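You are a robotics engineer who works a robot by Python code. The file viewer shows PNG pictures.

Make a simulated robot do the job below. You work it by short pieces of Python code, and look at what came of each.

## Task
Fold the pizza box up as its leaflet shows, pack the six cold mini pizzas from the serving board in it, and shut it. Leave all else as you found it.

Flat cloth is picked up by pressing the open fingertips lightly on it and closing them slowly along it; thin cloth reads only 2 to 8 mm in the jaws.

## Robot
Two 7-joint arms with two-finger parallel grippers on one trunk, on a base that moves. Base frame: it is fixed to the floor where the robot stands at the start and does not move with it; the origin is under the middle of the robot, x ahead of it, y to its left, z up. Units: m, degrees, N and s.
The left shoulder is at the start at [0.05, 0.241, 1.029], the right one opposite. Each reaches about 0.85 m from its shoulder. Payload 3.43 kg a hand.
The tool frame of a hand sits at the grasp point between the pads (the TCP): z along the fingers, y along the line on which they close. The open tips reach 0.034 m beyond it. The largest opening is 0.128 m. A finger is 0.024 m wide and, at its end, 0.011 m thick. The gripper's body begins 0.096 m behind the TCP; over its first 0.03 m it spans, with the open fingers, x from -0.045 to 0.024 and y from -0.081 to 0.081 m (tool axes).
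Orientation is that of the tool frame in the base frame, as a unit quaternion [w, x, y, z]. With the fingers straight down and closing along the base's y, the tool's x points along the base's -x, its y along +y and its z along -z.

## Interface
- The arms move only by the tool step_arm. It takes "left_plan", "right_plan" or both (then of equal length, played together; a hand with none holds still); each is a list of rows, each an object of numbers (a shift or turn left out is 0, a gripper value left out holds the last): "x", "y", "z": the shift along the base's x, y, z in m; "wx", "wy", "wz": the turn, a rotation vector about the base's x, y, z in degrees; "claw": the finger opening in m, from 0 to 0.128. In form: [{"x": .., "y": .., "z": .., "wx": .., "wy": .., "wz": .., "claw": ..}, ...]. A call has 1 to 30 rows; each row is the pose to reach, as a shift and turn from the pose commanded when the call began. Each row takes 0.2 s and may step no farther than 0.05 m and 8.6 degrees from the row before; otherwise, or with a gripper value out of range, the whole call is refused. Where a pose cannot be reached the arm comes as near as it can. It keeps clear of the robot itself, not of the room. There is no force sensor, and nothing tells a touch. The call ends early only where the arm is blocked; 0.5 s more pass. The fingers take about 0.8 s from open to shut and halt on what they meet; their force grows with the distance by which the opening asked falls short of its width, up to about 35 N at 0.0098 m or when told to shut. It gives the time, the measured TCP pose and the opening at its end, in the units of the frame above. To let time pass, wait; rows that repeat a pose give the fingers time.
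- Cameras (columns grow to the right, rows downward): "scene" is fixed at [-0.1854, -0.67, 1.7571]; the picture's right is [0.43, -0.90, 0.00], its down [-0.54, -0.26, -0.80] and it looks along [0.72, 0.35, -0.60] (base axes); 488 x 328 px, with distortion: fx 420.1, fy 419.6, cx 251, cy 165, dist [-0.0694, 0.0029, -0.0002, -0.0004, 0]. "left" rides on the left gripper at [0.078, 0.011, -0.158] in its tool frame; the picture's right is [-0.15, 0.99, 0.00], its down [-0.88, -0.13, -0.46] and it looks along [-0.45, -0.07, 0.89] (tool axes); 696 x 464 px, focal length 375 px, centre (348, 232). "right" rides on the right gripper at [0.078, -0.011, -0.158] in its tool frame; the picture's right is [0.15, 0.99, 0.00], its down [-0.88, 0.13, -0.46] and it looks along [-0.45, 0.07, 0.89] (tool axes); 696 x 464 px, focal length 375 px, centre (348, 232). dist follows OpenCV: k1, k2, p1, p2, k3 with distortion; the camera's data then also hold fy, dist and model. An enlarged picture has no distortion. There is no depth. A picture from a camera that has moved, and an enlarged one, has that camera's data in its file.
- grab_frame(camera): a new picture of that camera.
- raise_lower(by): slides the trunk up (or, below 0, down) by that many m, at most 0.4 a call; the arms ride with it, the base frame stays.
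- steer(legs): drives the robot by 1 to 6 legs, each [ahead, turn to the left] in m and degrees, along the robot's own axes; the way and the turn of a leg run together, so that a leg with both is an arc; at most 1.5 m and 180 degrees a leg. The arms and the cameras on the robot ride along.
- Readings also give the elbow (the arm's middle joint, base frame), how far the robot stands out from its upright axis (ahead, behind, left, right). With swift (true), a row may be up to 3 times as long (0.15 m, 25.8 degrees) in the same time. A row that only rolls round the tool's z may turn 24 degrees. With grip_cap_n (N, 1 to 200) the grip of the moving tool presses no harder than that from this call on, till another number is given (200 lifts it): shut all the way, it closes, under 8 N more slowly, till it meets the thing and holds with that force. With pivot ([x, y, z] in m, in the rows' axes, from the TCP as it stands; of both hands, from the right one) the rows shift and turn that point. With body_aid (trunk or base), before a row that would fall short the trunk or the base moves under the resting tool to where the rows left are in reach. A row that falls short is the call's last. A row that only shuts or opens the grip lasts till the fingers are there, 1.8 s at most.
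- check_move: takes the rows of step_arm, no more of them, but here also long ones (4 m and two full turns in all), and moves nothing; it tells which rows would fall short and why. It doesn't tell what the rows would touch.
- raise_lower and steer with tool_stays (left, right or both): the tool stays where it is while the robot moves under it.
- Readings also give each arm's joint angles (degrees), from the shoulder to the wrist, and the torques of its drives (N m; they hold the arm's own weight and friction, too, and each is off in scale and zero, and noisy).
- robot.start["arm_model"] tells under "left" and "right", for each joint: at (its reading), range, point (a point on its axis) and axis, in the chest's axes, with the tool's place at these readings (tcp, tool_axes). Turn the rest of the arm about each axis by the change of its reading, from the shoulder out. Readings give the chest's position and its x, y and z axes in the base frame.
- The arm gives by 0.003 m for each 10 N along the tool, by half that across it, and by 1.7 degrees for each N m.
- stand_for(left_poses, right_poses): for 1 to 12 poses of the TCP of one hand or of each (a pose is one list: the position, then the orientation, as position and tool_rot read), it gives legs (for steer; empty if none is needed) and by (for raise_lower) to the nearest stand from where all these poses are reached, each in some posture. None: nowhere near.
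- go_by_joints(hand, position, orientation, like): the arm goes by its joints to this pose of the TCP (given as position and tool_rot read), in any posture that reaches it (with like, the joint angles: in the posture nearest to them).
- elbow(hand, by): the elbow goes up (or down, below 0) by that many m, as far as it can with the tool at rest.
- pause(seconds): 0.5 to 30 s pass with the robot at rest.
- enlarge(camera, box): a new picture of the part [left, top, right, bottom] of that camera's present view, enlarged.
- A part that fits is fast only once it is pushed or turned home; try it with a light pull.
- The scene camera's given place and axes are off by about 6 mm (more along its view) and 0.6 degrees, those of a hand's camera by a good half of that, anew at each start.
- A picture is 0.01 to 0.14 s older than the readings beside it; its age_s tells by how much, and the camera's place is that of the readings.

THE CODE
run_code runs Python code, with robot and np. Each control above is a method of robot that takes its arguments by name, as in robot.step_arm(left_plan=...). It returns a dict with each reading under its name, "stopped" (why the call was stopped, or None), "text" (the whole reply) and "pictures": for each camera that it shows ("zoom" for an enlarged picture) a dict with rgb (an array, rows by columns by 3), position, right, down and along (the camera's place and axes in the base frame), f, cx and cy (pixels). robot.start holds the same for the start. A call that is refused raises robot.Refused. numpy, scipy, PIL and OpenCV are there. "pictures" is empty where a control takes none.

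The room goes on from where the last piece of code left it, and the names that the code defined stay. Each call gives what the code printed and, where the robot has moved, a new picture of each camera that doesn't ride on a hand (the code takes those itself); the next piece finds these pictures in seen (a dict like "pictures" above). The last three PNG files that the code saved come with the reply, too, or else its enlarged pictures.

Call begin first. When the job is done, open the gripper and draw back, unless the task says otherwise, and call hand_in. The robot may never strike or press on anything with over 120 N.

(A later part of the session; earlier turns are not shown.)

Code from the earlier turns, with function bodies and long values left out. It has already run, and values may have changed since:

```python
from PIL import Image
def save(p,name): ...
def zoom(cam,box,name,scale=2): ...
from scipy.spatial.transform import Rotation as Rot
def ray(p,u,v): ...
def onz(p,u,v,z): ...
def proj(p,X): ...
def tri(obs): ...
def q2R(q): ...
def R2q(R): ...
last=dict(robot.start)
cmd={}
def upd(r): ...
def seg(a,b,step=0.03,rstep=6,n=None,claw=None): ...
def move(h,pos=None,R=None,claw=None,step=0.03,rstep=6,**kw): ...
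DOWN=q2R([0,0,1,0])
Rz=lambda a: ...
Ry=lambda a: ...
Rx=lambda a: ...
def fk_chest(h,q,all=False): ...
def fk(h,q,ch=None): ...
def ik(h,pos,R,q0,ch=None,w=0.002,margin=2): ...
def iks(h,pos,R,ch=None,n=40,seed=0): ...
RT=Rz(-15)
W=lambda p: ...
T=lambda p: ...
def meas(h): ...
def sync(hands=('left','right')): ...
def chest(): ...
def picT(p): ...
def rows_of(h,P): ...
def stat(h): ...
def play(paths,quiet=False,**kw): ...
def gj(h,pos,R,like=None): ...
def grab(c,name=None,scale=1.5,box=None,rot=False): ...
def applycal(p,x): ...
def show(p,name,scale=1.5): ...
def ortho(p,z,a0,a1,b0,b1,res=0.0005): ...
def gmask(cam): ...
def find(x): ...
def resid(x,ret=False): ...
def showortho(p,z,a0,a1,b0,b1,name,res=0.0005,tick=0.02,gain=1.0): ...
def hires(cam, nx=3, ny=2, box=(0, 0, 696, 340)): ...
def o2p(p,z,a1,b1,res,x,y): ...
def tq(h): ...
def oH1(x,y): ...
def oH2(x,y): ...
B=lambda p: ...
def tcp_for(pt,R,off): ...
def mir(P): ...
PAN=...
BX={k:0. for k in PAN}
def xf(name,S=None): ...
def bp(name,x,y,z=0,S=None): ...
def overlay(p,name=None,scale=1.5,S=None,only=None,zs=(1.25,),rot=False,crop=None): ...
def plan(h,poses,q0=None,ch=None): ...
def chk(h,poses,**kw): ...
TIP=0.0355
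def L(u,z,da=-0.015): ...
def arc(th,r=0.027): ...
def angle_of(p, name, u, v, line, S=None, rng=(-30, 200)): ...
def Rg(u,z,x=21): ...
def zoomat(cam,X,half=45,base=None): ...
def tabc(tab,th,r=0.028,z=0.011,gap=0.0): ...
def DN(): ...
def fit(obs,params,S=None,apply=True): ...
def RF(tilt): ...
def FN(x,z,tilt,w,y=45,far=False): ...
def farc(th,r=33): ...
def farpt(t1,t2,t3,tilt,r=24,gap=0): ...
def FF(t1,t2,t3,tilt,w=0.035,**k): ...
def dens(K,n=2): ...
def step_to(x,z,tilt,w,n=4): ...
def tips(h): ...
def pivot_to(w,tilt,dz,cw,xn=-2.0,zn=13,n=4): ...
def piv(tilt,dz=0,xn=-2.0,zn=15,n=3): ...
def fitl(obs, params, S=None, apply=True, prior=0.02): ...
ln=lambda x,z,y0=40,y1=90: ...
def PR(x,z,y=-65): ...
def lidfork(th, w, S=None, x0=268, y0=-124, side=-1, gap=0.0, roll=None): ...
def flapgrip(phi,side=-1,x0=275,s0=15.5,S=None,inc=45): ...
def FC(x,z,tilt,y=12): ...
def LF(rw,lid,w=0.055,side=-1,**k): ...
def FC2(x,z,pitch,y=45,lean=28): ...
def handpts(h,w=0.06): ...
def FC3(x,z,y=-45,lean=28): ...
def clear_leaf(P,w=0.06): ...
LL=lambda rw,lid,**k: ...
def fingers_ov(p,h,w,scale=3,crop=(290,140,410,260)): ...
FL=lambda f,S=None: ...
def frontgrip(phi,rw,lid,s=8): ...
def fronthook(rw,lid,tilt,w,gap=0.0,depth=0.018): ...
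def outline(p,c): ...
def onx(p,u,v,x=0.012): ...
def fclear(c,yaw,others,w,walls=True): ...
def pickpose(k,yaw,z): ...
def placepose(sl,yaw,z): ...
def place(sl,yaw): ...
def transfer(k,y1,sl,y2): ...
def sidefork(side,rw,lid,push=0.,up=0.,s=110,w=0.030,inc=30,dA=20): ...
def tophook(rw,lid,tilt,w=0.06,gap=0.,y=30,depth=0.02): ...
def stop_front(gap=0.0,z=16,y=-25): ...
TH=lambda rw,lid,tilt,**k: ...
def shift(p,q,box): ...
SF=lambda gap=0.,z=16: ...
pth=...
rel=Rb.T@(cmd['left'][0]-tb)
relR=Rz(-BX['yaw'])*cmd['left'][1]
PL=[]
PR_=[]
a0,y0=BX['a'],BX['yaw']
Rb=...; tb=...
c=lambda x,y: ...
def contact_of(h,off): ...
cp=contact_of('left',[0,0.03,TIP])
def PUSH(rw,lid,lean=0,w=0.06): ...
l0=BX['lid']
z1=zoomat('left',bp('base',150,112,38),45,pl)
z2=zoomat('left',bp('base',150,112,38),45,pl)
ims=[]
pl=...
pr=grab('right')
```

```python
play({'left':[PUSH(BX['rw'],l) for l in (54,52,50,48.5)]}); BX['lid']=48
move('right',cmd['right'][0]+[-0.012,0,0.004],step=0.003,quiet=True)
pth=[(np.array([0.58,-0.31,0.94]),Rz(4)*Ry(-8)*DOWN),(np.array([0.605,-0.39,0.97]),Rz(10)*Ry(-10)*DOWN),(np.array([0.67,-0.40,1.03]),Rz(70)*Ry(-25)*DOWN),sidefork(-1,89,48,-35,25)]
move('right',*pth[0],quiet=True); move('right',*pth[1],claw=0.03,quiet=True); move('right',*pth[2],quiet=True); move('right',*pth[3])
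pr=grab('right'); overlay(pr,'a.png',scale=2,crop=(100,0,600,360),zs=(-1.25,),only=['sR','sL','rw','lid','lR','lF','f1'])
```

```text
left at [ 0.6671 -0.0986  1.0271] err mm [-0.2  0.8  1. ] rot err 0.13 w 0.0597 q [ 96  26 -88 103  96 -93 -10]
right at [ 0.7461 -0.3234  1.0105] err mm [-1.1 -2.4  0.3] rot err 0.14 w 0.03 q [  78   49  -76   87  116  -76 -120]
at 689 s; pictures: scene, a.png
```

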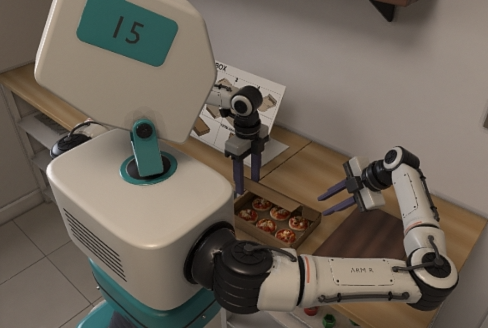

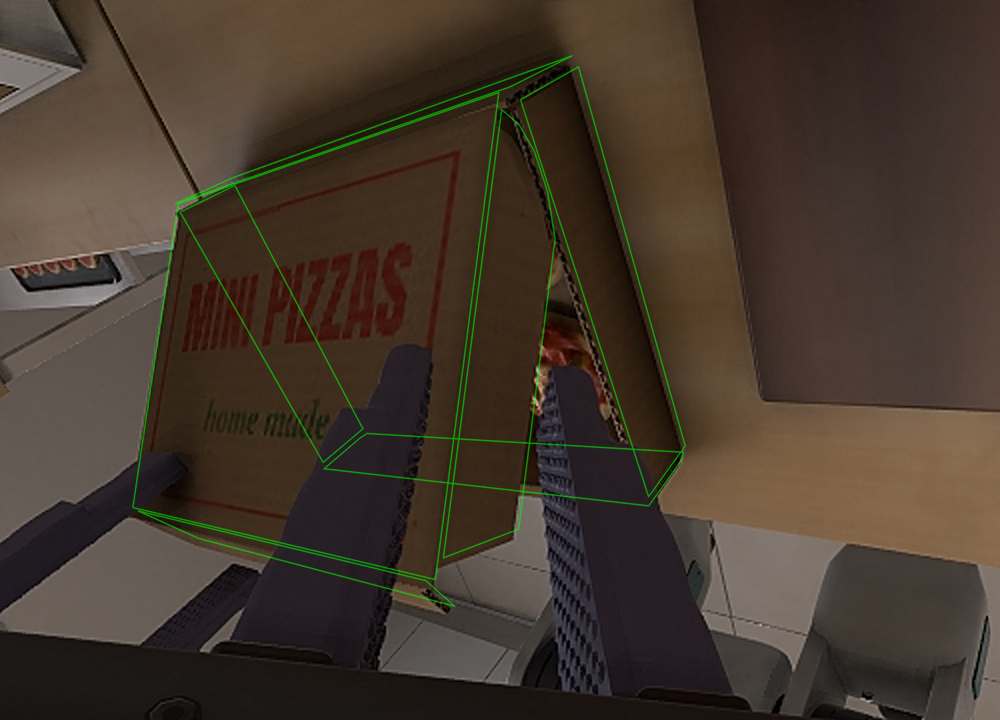

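```python
c=lambda x,y:(100+x/2,y/2)
obs=[(pr,'sR',(164.9,-151.7,0),c(513,108)),(pr,'sR',((2.4,-151.7,0),(160,-151.7,0)),c(620,432)),(pr,'rw',(167.6,-114,-1.25),c(567,63)),(pr,'lid',(363.2,-109.5,-1.25),c(432,586)),(pr,'lR',(345,-139,-1.25),c(515,537)),(pr,'lid',((210,109.5,-1.25),(360,109.5,-1.25)),c(176,222)),(pr,'lid',(363.2,109.5,-1.25),c(133,513)),(pr,'lF',(392.8,-92.8,0),c(450,611))]
fitl(obs,['a','b','yaw','lid','lR','lF'],prior=0.05)
l0=BX['lid']
move('right',*sidefork(-1,89,l0,-7,15),step=0.012,quiet=True)
move('right',*sidefork(-1,89,l0,-7,-1),step=0.004)
pa=grab('right')
# left off the lid, slowly, along the lid's outer normal
nrm=-xf('lid')[0][:,2]
move('left',cmd['left'][0]+0.012*nrm,step=0.002)
pr=grab('right')
Image.fromarray(np.hstack([overlay(p,scale=1.6,crop=(130,0,500,340),zs=(-1.25,),only=['sR','rw','lid','lR']) for p in(pa,pr)])).save('a.png')
```

```text
{'a': 0.6257, 'b': -0.1639, 'yaw': 3.1367, 'lid': 47.6054, 'lR': 78.6954, 'lF': 65.0935} res [ 0.3  0.9 -0.4  0.3  0.9 -0.5 -1.2  0.3 -1.5  0.8 -0.2 -0.5  0.2  0.1]
right at [ 0.7267 -0.2933  0.9942] err mm [ 0.1 -1.6  2.5] rot err 0.47 w 0.0299 q [  76   49  -76   93  113  -72 -116]
left at [ 0.6745 -0.0987  1.0358] err mm [-1.   0.2  1. ] rot err 0.12 w 0.0598 q [ 97  25 -88 101  97 -94 -12]
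at 693 s; pictures: scene, a.png
```

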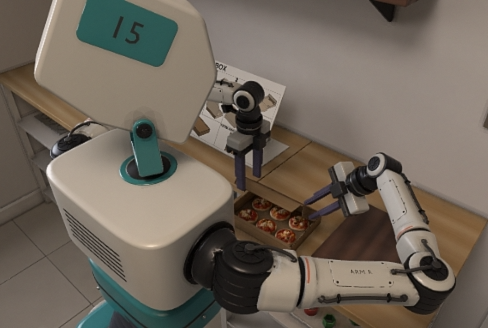

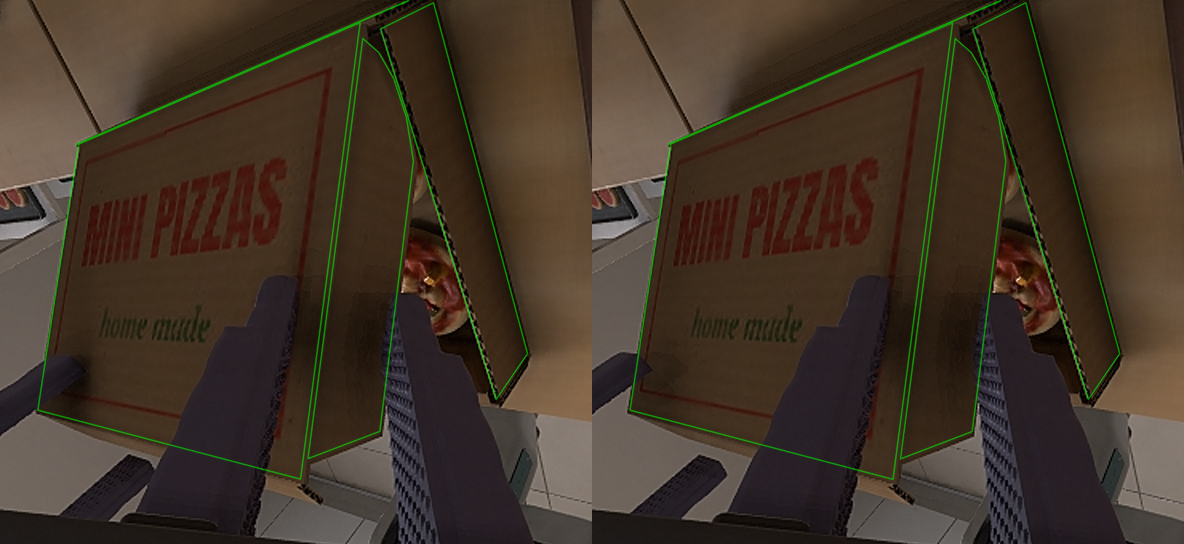

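```python
move('left',cmd['left'][0]+[0.01,0.02,0.035],quiet=True)
P=sidefork(1,89,l0,-35,25); print(clear_leaf(P))
move('left',P[0]+[0,0,0.03],P[1],claw=0.03,quiet=True)
move('left',*P,quiet=True)
move('left',*sidefork(1,89,l0,-9,14),step=0.012)
pl=grab('left'); overlay(pl,'a.png',scale=2,crop=(120,0,620,360),zs=(-1.25,),only=['sL','rw','lid','lL'])
```

```text
(0.144, 0.957)
left at [ 0.7217 -0.0221  1.0032] err mm [-0.5  1.2  0.6] rot err 0.16 w 0.0296 q [  72   52  -70   96  110  -73 -110]
at 698 s; pictures: scene, a.png
```

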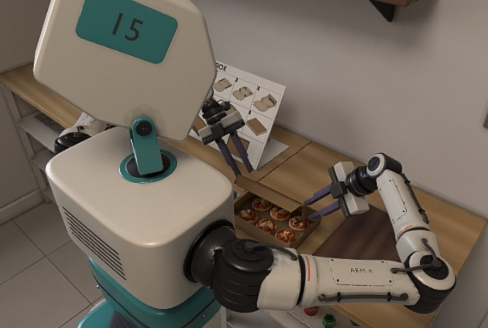

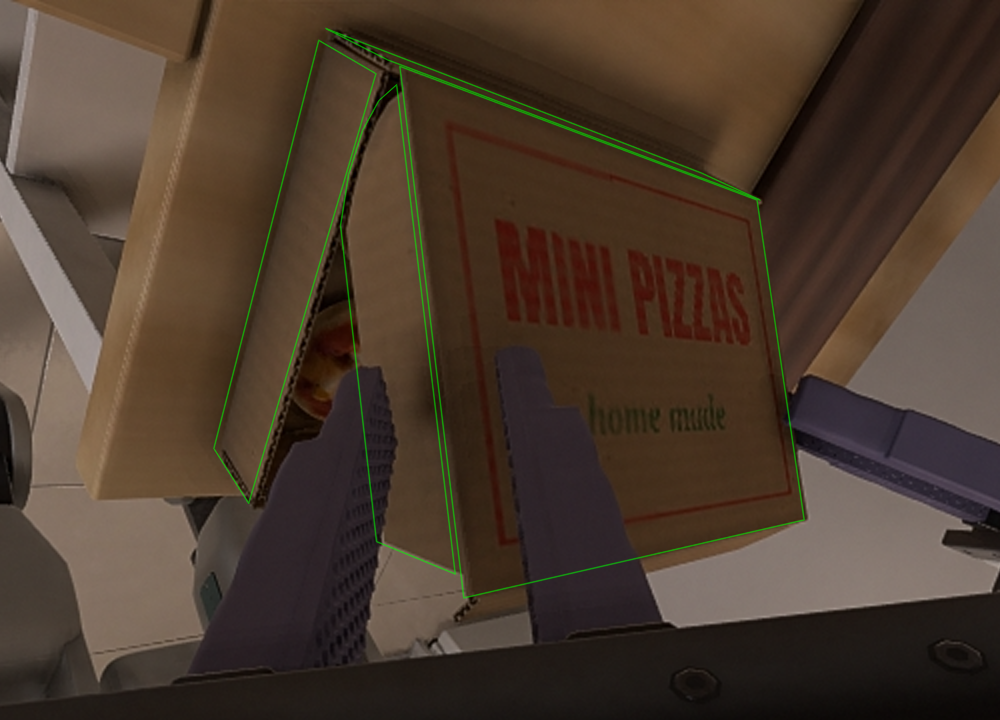

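```python
def both(l,push,up=-1,**k): return sidefork(1,89,l,push+1,up,**k),sidefork(-1,89,l,push,up,**k)
def play2(L,**kw):
    play({'left':[x[0] for x in L],'right':[x[1] for x in L]},**kw)
def look2(name='a.png'):
    pl=grab('left'); pr=grab('right')
    Image.fromarray(np.hstack([overlay(pl,scale=2,crop=(200,0,480,330),only=[]),overlay(pr,scale=2,crop=(220,0,500,330),only=[])])).save(name); return pl,pr
move('left',*sidefork(1,89,l0,-6,-1),step=0.004,quiet=True)
play2([both(l0,p) for p in (-5,-3,-1,1,3,4.5)])
look2('a.png')
play2([both(l,4.5) for l in np.arange(49,57,1.5)]); BX['lid']=56
look2('b.png');
```

```text
left at [ 0.7131 -0.0373  0.9933] err mm [0.4 1.  1.6] rot err 0.39 w 0.0302 q [  70   52  -70   99  108  -70 -108]
right at [ 0.7261 -0.282   0.9932] err mm [ 0.2 -1.8  1.5] rot err 0.3 w 0.0302 q [  76   47  -77   93  112  -71 -114]
left at [ 0.6987 -0.0379  0.9806] err mm [-0.6  1.1  1.5] rot err 0.33 w 0.0302 q [  68   57  -72  109  100  -61 -108]
right at [ 0.7119 -0.2828  0.98  ] err mm [-0.7 -1.8  0.9] rot err 0.21 w 0.0301 q [  72   53  -77  104  104  -62 -114]
at 702 s; pictures: scene, a.png, b.png
```

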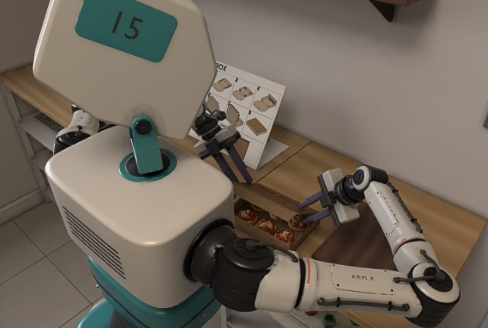

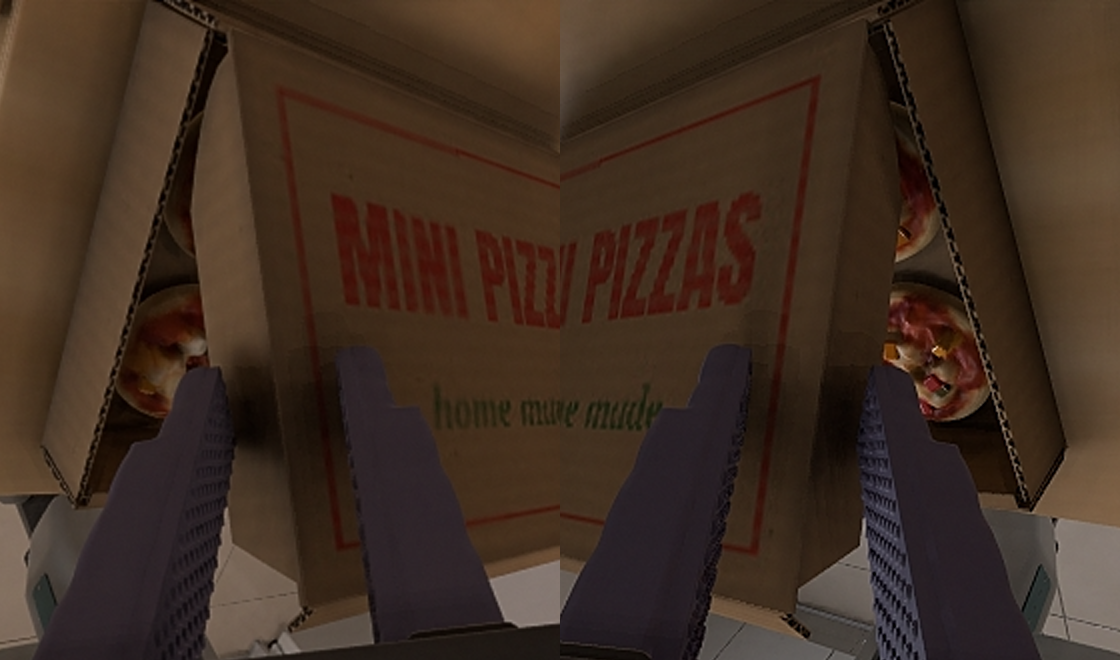

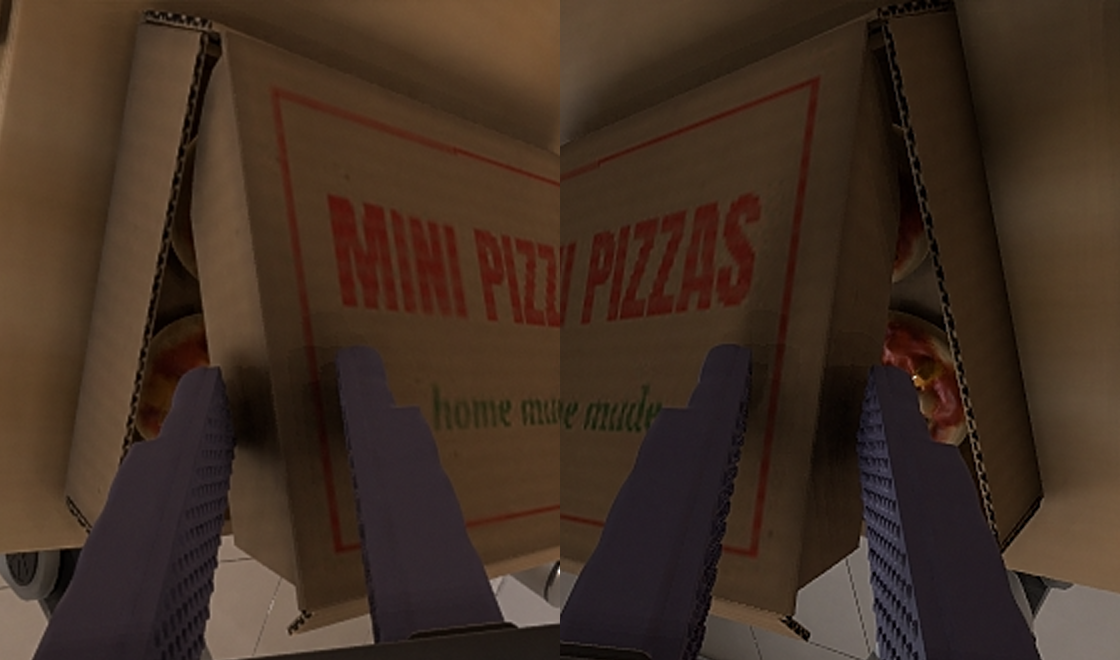

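```python
play2([both(l,p) for l,p in zip(np.arange(57.5,66,1.5),(4,3.5,3,2.5,2,2))]); BX['lid']=65
look2('a.png')
play2([both(65,p) for p in (0,-2,-4,-6)])
pl,pr=look2('b.png')
```

```text
left at [ 0.6882 -0.0369  0.9659] err mm [-0.3  0.2  0.7] rot err 0.22 w 0.0296 q [  64   62  -73  118   90  -52 -106]
right at [ 0.703  -0.2846  0.9667] err mm [ 1.  -0.6  1.5] rot err 0.18 w 0.0301 q [  69   58  -78  112   96  -53 -113]
left at [ 0.6882 -0.0287  0.9664] err mm [0.1 0.5 1.2] rot err 0.24 w 0.0301 q [  63   63  -73  117   91  -52 -108]
right at [ 0.7017 -0.2919  0.9668] err mm [-0.8  0.1  1.6] rot err 0.23 w 0.0297 q [  68   58  -77  112   97  -53 -115]
at 705 s; pictures: scene, a.png, b.png
```

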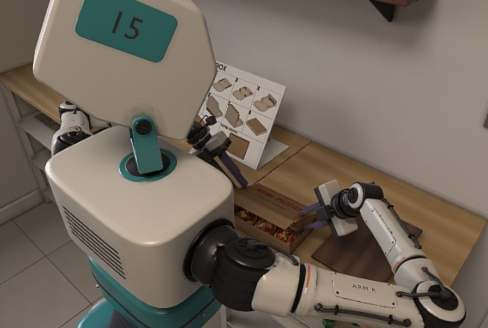

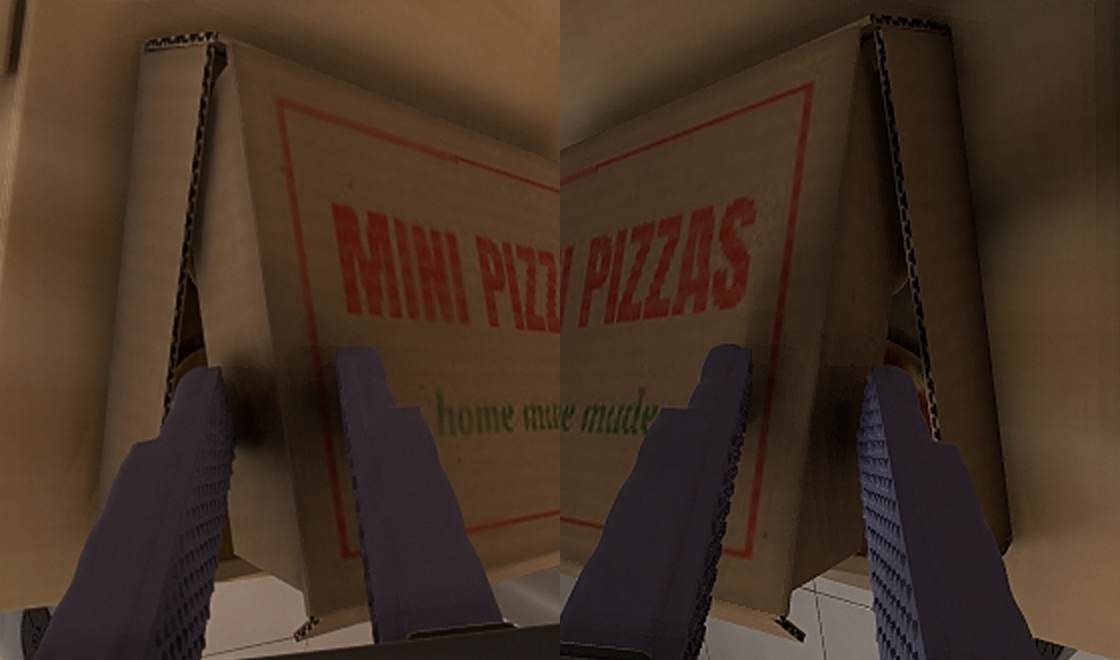

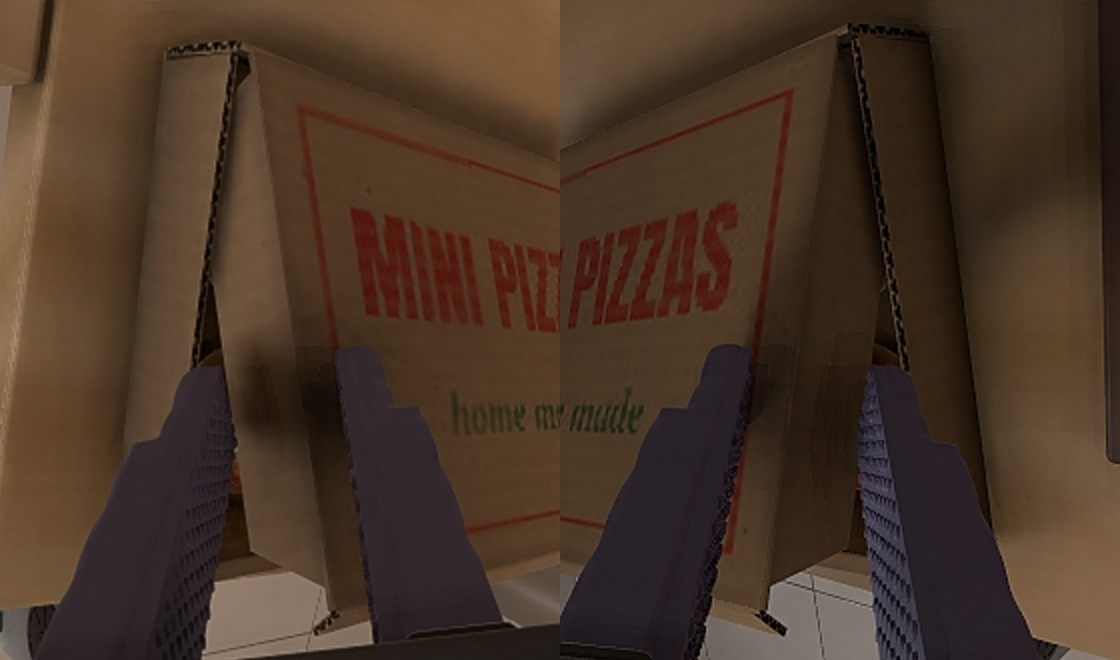

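```python
move('right',*sidefork(-1,89,65,-12,12),step=0.004,quiet=True)
move('right',*sidefork(-1,89,65,-35,40),quiet=True)
WF=0.0385
def frontfork(lid,sA,up=0.,y=0,rw=89):
    S=dict(BX); S.update(rw=rw,lid=lid); R=Rz(BX['yaw'])*Ry(-(30-(180-rw-lid)))*Rz(90)*DOWN
    return tcp_for(bp('lid',363.2+sA,y,18-up,S),R,[0,WF/2,TIP]),R
P=frontfork(65,16,35)
move('right',[0.65,-0.30,1.05],Rz(100)*Ry(-15)*DOWN,claw=WF,quiet=True)
move('right',*P)
pr=grab('right'); overlay(pr,'a.png',scale=2,crop=(100,0,600,360),zs=(-1.25,),only=['sR','sL','rw','lid','lR','lF','f1'])
```

```text
right at [ 0.6626 -0.1612  1.0287] err mm [0.2 0.7 1. ] rot err 0.22 w 0.0386 q [ 97  13 -89  98  93 -91  -7]
at 711 s; pictures: scene, a.png
```

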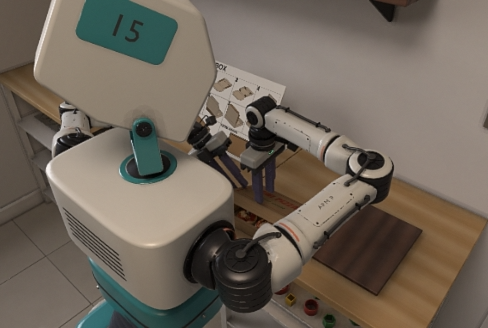

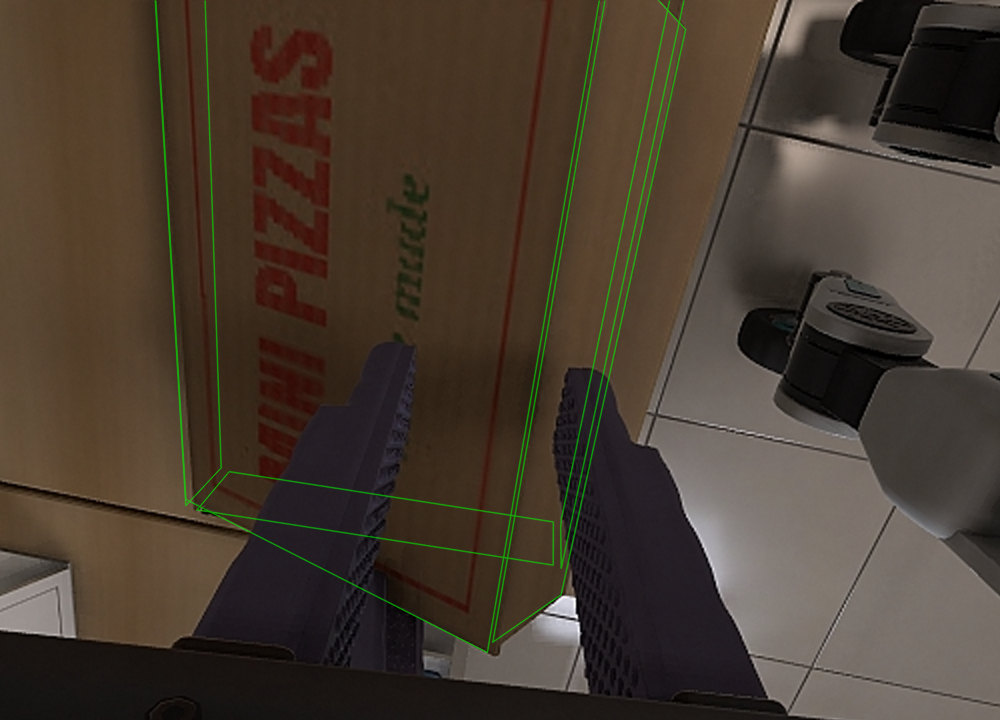

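```python
import inspect
print(BX); print(stat('left'), stat('right'))
```

```text
{'base': 0.0, 'slotL': 0.0, 'slotR': 0.0, 'sL': 90, 'sR': 90, 'tFL': 90, 'tFR': 90, 'tBL': 90, 'tBR': 90, 'f1': 90, 'f2': 92, 'f3': 88, 'rw': 89, 'lid': 65, 'lL': np.float64(79.28323109768434), 'lR': np.float64(78.69542619822064), 'lF': np.float64(65.09354344375852), 'a': np.float64(0.6257110425709136), 'b': np.float64(-0.16390297839770046), 'yaw': np.float64(3.136683639080659), 'dz': 0, 'pitch': 0, 'roll': 0.0}
left at [ 0.6885 -0.029   0.9662] err mm [0.4 0.2 1. ] rot err 0.07 w 0.0299 q [  65   63  -74  117   92  -52 -108]
right at [ 0.6626 -0.1612  1.0287] err mm [0.2 0.7 1. ] rot err 0.22 w 0.0386 q [ 97  13 -89  98  93 -91  -7]
None None
at 711 s; pictures: none, as the robot has not moved
```

```python
p=grab('right'); overlay(p,'r.png',scale=1.6,only=['lid','lF','lL','lR','f1','f2','f3'])
p2=grab('scene'); z=zoomat('scene',bp('base',80,0,40),half=55,base=p2); show(z,'s.png',1.3)
p3=grab('left','l.png',1.3)
print(PAN['lF'],PAN['lid'],PAN['lL'],PAN['f1'],PAN['f2'],PAN['f3'],PAN['sL'],PAN['tFL'],sep='\n')
```

```text
('lid', (363.2, 0), (0, -1), [(363.2, 104.5), (392.8, 92.8), (392.8, -92.8), (363.2, -104.5)])
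('rw', (206, 0), (0, -1), [(206, 109.5), (363.2, 109.5), (363.2, -109.5), (206, -109.5)])
('lid', (0, 109.5), (1, 0), [(211.5, 109.5), (213, 117), (219, 125), (230, 133), (244.5, 139), (345, 139), (356.2, 109.5)])
('base', (0, 0), (0, 1), [(0, 113.5), (-5, 115.3), (-39.2, 115.3), (-39.2, -115.3), (-5, -115.3), (0, -113.5)])
('f1', (-39.2, 0), (0, 1), [(-39.2, 111), (-45.1, 111), (-45.1, -111), (-39.2, -111)])
('f2', (-45.1, 0), (0, 1), [(-45.1, 111), (-81, 108), (-81, 80.8), (-84, 78.9), (-84, 47.6), (-81, 45.7), (-81, -45.7), (-84, -47.6), (-84, -78.9), (-81, -80.8), (-81, -108), (-45.1, -111)])
('base', (0, 114.2), (1, 0), [(2.4, 114.2), (2.4, 151.7), (164.9, 151.7), (164.9, 114.2)])
('sL', (2.4, 0), (0, 1), [(2.4, 117), (-45.8, 117), (-45.8, 139.3), (-25.7, 149.7), (2.4, 149.7)])
at 711 s; pictures: r.png, s.png, l.png
```

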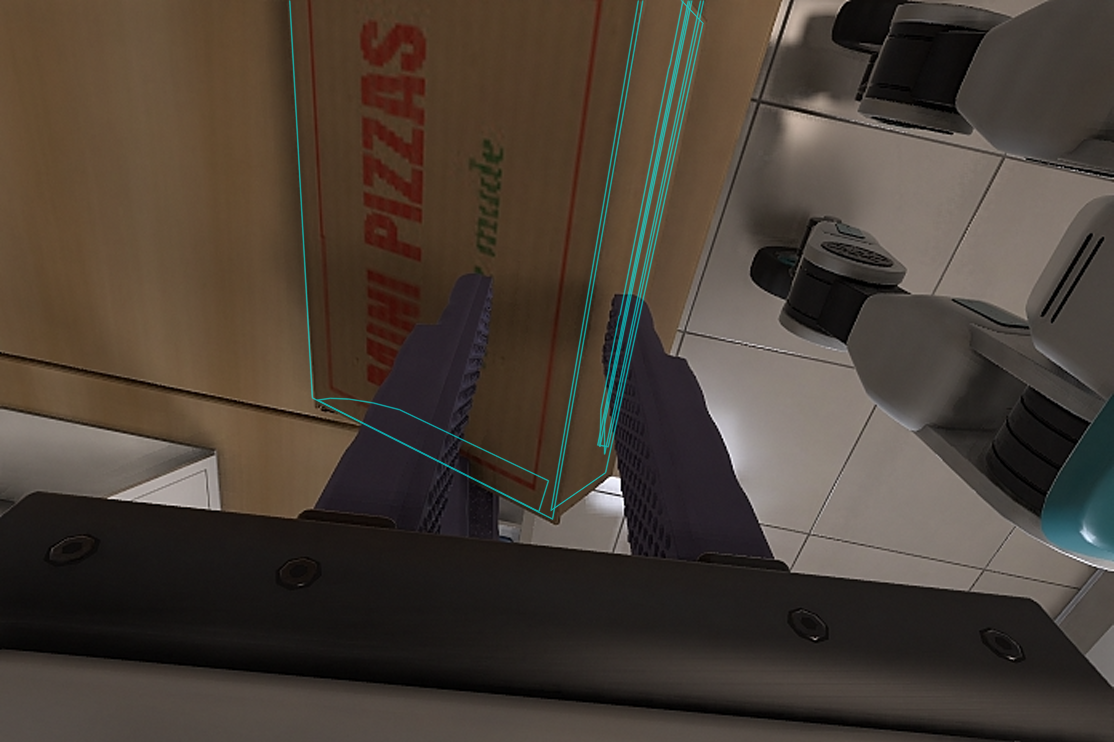

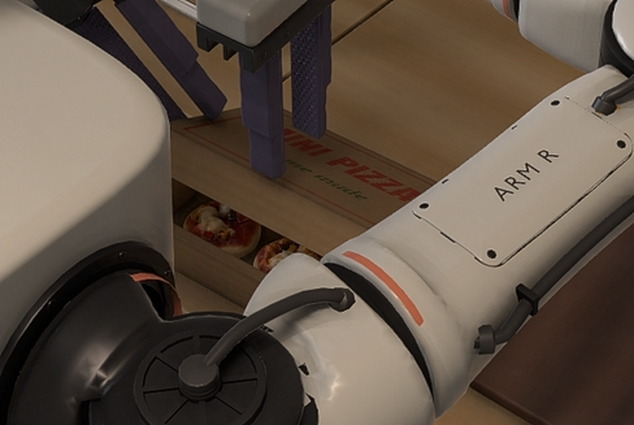

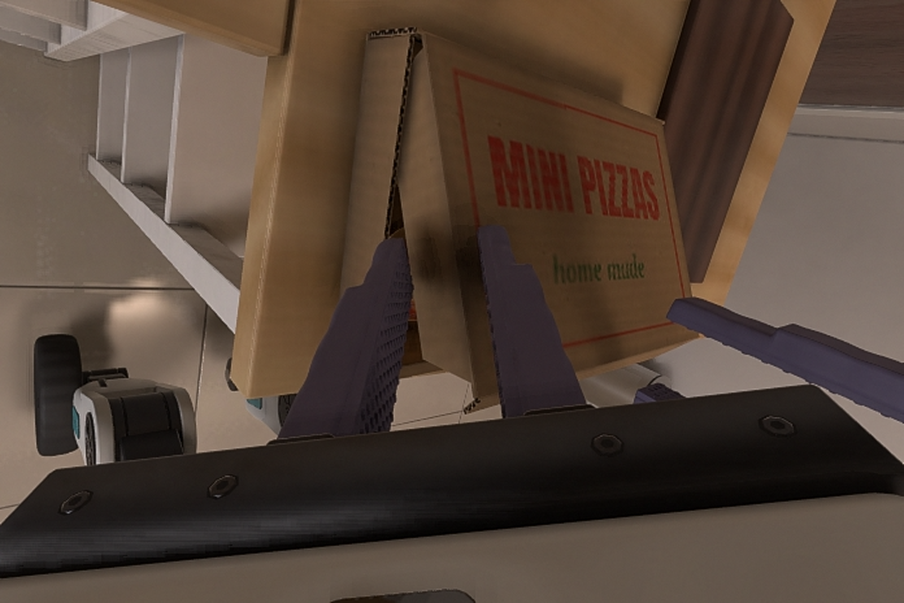

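```python
t0=tq('right')
move('right',*frontfork(65,16,12),step=0.012)
move('right',*frontfork(65,16,-1),step=0.005)
print(tq('right')-t0, tips('right'))
p=grab('right'); overlay(p,'r.png',scale=1.6,only=['lid','lF'])
p2=grab('scene'); z=zoomat('scene',bp('base',20,0,70),half=35,base=p2); show(z,'s.png',1.3)
p3=grab('left','l.png',1.3)
```

```text
right at [ 0.6529 -0.1645  1.006 ] err mm [ 0.6 -2.1 -1. ] rot err 0.12 w 0.0386 q [ 95  14 -91 101  91 -89  -5]
right at [ 0.6478 -0.1632  0.9955] err mm [ 1.1 -0.4  0.2] rot err 0.12 w 0.0386 q [ 94  14 -92 102  90 -88  -4]
[-0.5   0.25  0.13 -0.24  0.09 -0.08 -0.09] [array([ 43.9,  -0.4, 100.1]), array([ 5.4, -0.4, 97.4])]
at 713 s; pictures: scene, r.png, s.png, l.png
```

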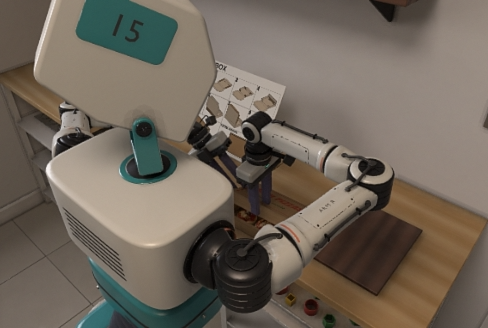

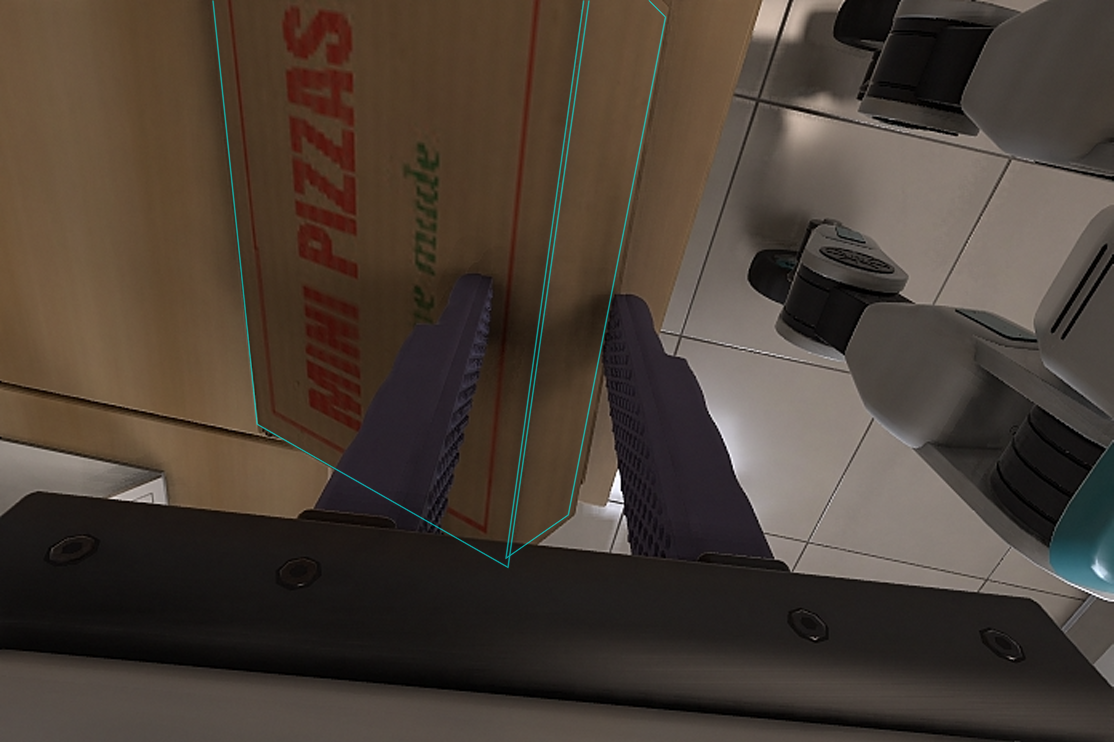

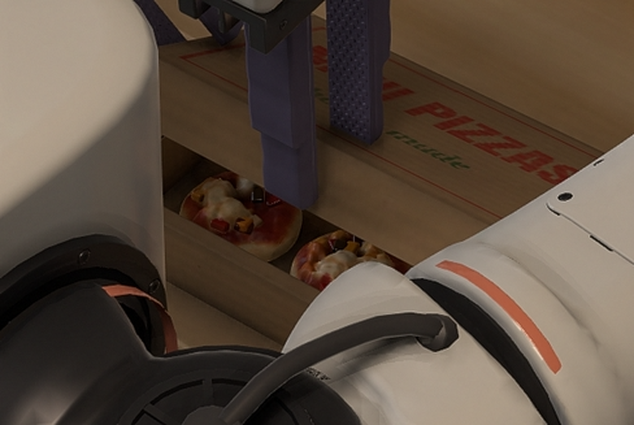

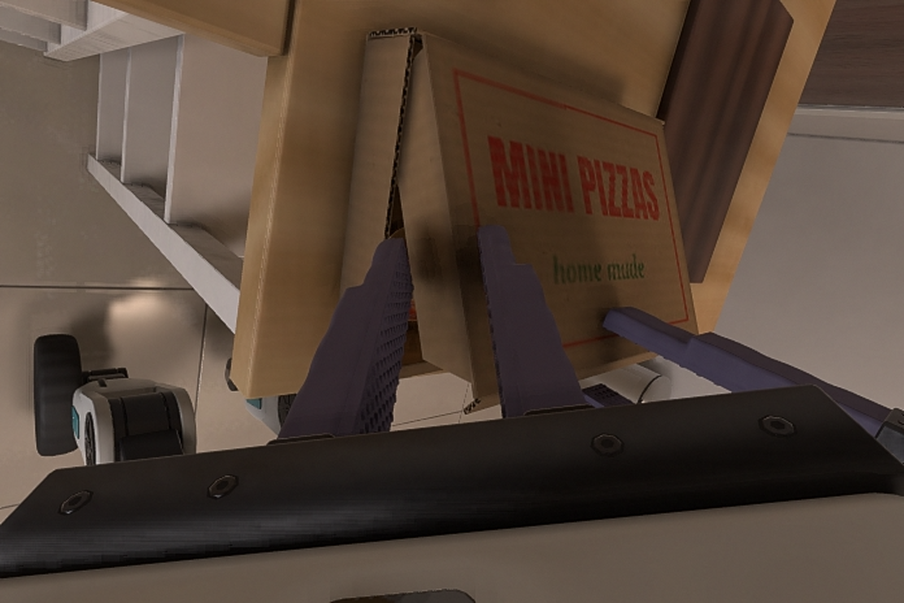

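```python
t0=tq('right')
move('left',*sidefork(1,89,65,-12,12),step=0.005)
print(tq('right')-t0)
p3=grab('left','l0.png',1.3)
move('left',*sidefork(1,89,65,-35,40),step=0.012)
p=grab('right'); overlay(p,'r.png',scale=1.6,only=['lid','lF'])
p3=grab('left'); overlay(p3,'l.png',scale=1.6,only=['lid','lF','lL','sL','rw'])
print(tq('right')-t0)
```

```text
left at [ 0.6911 -0.0219  0.9788] err mm [-2.3 -0.   1.9] rot err 0.14 w 0.0299 q [  66   64  -73  117   94  -54 -109]
[ 0.01 -0.55 -0.26  0.54  0.08  0.02  0.08]
left at [0.7033 0.0028 1.0042] err mm [-1.   1.1  2.1] rot err 0.14 w 0.0299 q [  68   66  -70  114  100  -58 -114]
[-0.03 -0.43 -0.31  0.52  0.12  0.03  0.06]
at 715 s; pictures: scene, l0.png, r.png, l.png
```

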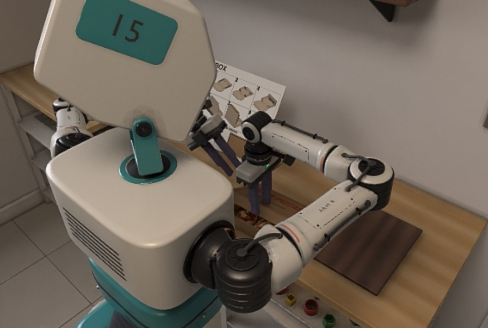

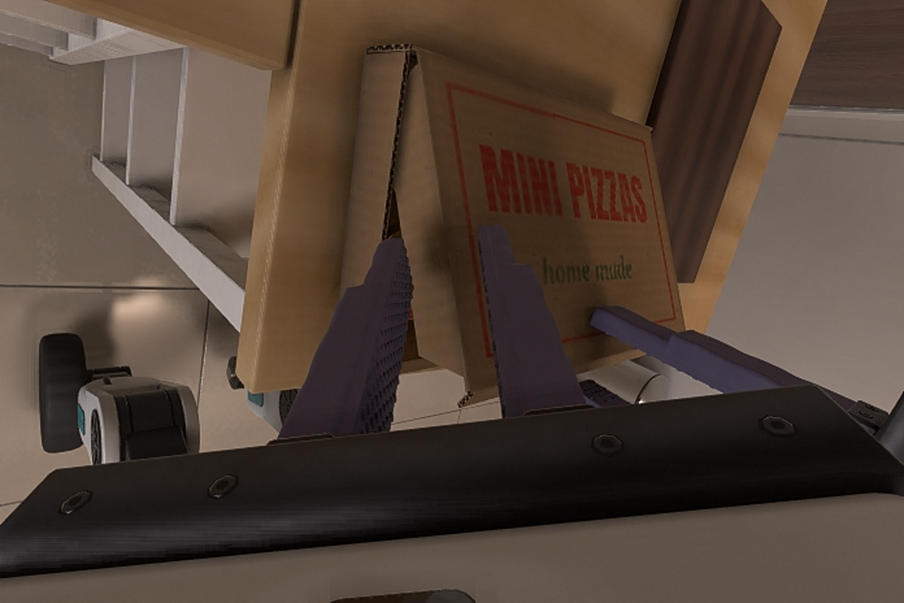

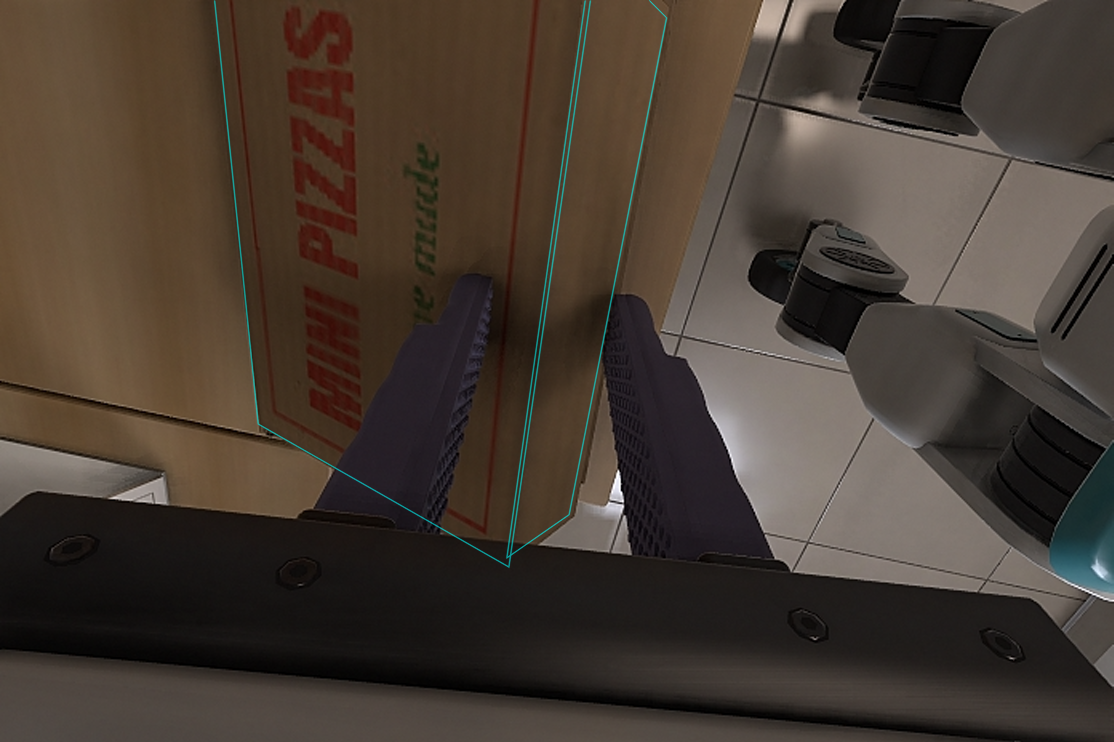

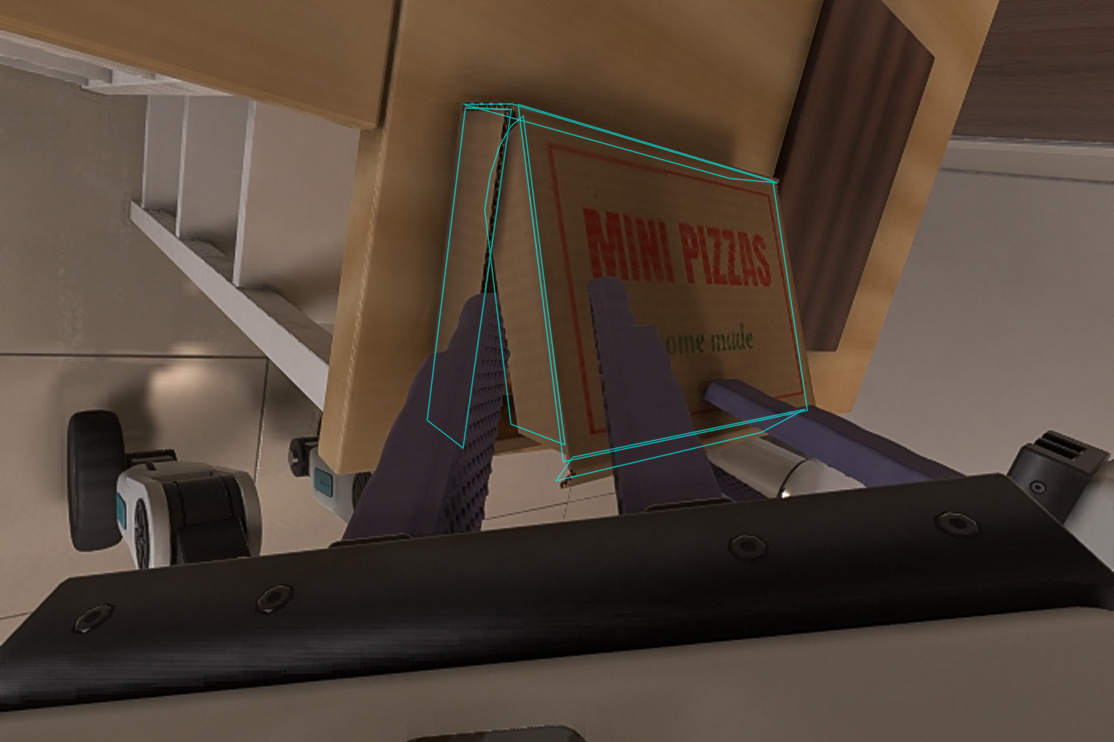

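```python
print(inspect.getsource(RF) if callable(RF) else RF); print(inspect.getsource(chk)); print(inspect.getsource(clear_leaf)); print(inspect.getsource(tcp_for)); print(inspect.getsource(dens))
print(np.round(RF(0).as_matrix(),2)); print(np.round(cmd['left'][1].as_matrix(),2)); print(np.round(cmd['right'][1].as_matrix(),2))
print(np.degrees((RF(0)*cmd['left'][1].inv()).magnitude()))
```

```text
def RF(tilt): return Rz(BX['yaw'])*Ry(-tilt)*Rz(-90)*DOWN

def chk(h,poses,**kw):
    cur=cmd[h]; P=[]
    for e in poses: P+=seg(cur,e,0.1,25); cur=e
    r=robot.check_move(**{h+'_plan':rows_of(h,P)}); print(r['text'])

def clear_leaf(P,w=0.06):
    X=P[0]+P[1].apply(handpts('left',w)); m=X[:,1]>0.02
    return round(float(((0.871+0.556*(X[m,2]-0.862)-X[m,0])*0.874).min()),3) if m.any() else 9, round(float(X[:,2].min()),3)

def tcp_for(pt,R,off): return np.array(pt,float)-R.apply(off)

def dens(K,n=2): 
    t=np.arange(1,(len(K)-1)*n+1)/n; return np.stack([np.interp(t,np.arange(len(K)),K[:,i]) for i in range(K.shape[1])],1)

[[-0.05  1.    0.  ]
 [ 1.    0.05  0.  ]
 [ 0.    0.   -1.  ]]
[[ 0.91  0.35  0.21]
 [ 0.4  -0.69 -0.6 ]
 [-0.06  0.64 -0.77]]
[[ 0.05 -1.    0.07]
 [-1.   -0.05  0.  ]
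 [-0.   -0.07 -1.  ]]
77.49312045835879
at 715 s; pictures: none, as the robot has not moved
```

```python
def rearstop(gap=0.,zt=13,y=0,lean=8):
    R=Rz(BX['yaw'])*Rx(-lean)*Rz(-90)*DOWN
    return tcp_for(bp('base',168.85+11+gap,y,zt),R,[0,0,TIP]),R
P=rearstop(8,75); print(P[0],np.round(P[1].as_matrix(),2))
R0=cmd['left'][1]
from scipy.spatial.transform import Slerp
sl=Slerp([0,1],Rot.concatenate([R0,P[1]]))
W=[(np.array([0.745,-0.015,1.025]),sl(0.3)),(np.array([0.80,-0.07,1.015]),sl(0.85)),P]
for w in W: print(clear_leaf(w))
chk('left',W+[rearstop(8),rearstop(0)])
```

```text
[ 0.813  -0.1487  0.9715] [[-0.05  1.    0.01]
 [ 0.99  0.05 -0.14]
 [-0.14 -0.   -0.99]]
(0.188, 0.973)
(0.159, 0.974)
(9, 0.935)
Traceback (most recent call last):
  File "code118", line 11, in <module>
    chk('left',W+[rearstop(8),rearstop(0)])
    ~~~^^^^^^^^^^^^^^^^^^^^^^^^^^^^^^^^^^^^
  File "code26", line 57, in chk
    r=robot.check_move(**{h+'_plan':rows_of(h,P)}); print(r['text'])
                                    ~~~~~~~^^^^^
  File "code13", line 16, in rows_of
    d=W(e[0]-p0); w=W(np.degrees((e[1]*R0.inv()).as_rotvec()))
TypeError: 'list' object is not callable
at 715 s; pictures: none, as the robot has not moved
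```

```python
WP=W
W=lambda p:RT.apply(np.array(p,float))
print(W(meas('left')[0]), last['left_position'])
chk('left',WP+[rearstop(8),rearstop(0)])
```

```text
[ 0.6801 -0.1793  1.0042] [0.6801, -0.1793, 1.0042]
every row is in reach
at 715 s; pictures: scene
```

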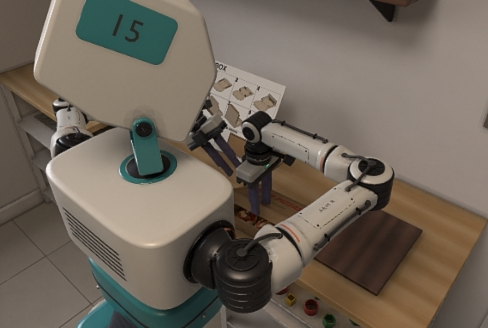

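```python
move('left',*WP[0],claw=0.0,quiet=True)
move('left',*WP[1],quiet=True)
move('left',*WP[2])
p3=grab('left'); overlay(p3,'l.png',scale=1.6,only=['lid','lF','lL','sL','rw'])
p=grab('right'); overlay(p,'r.png',scale=1.6,only=['lid','lF'])
print(tips('left'))
```

```text
left at [ 0.8124 -0.1478  0.9723] err mm [-0.6  0.9  0.8] rot err 0.17 w 0.0 q [ 86   9 -84  61  89 -86 -36]
[array([187.3,   0.9,  75.8]), array([187.3,   0.9,  75.8])]
at 720 s; pictures: scene, l.png, r.png
```

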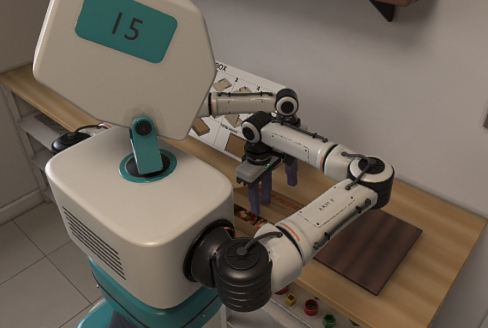

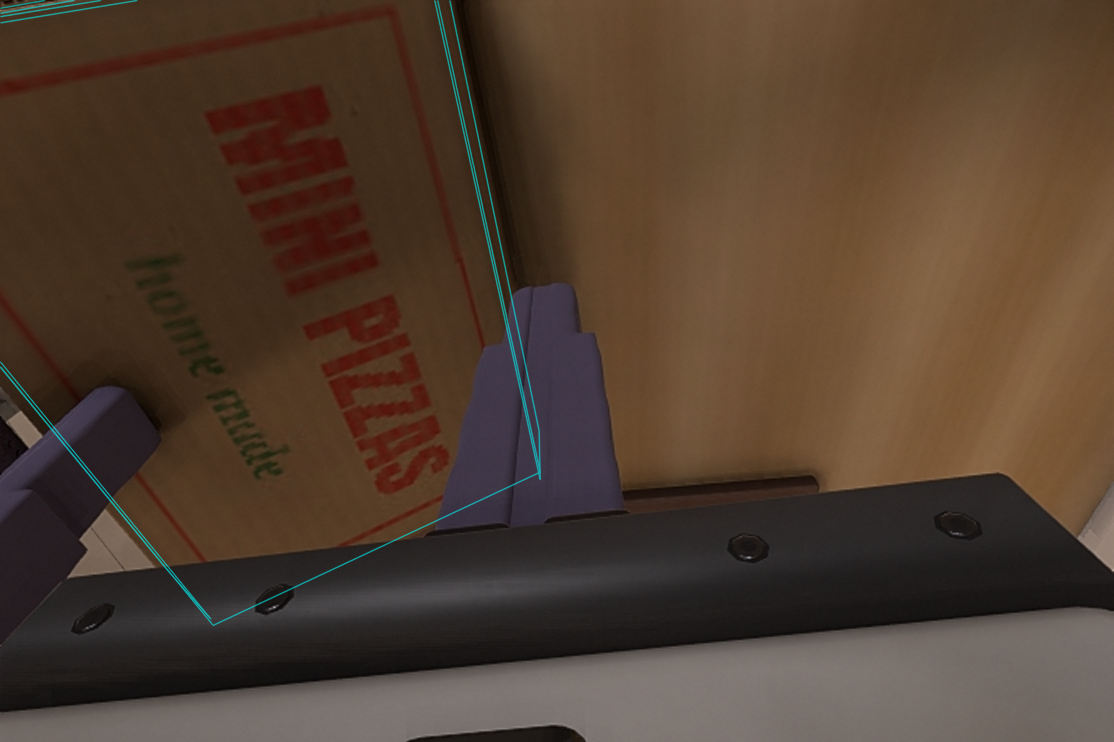

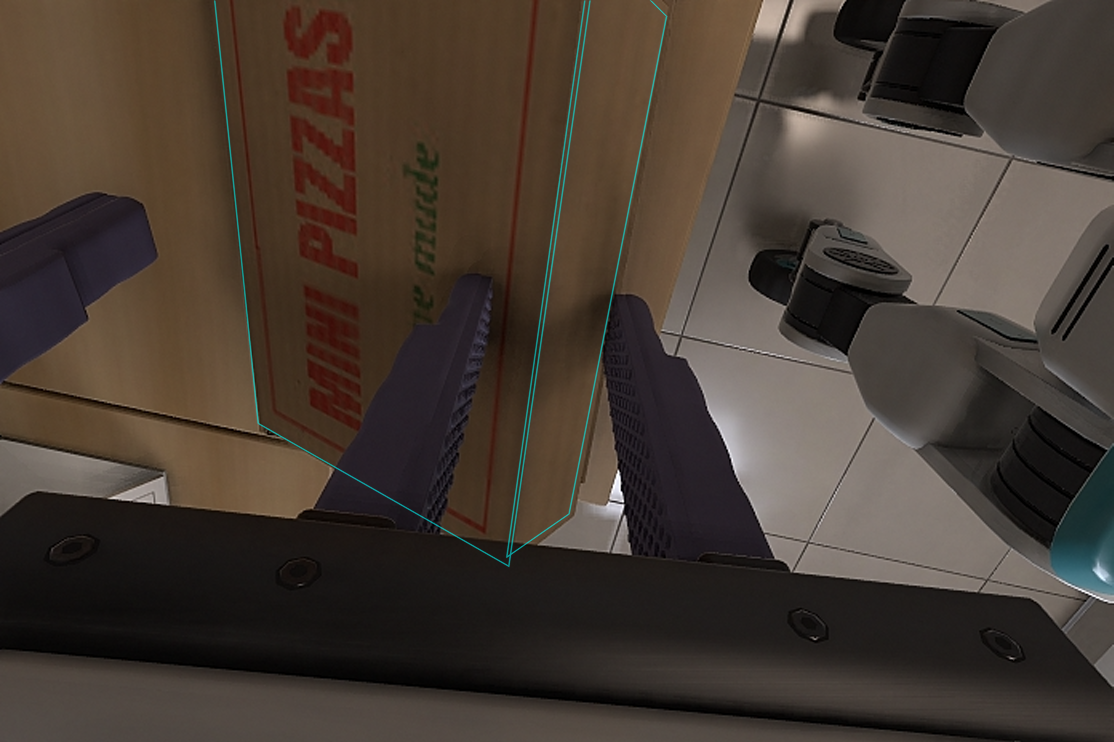

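```python
tl0=tq('left')
move('left',*rearstop(8,15),step=0.015,quiet=True)
move('left',*rearstop(2.5,15),step=0.003)
print(tq('left')-tl0, tips('left'))
p3=grab('left'); overlay(p3,'l.png',scale=1.6,only=['lid','lF','lL','sL','rw'])
z=zoomat('left',bp('base',170,10,35),half=60,base=p3); show(z,'lz.png',1.2)
p=grab('right'); overlay(p,'r.png',scale=1.6,only=['lid','lF'])
```

```text
left at [ 0.8062 -0.1488  0.9117] err mm [-1.3  0.2  0.2] rot err 0.25 w 0.0 q [ 80  10 -86  61  85 -80 -37]
[-0.26 -0.6  -0.02 -0.41  0.1  -0.16 -0.04] [array([181.1,   0.2,  15.2]), array([181.1,   0.2,  15.2])]
at 722 s; pictures: scene, l.png, lz.png, r.png
```

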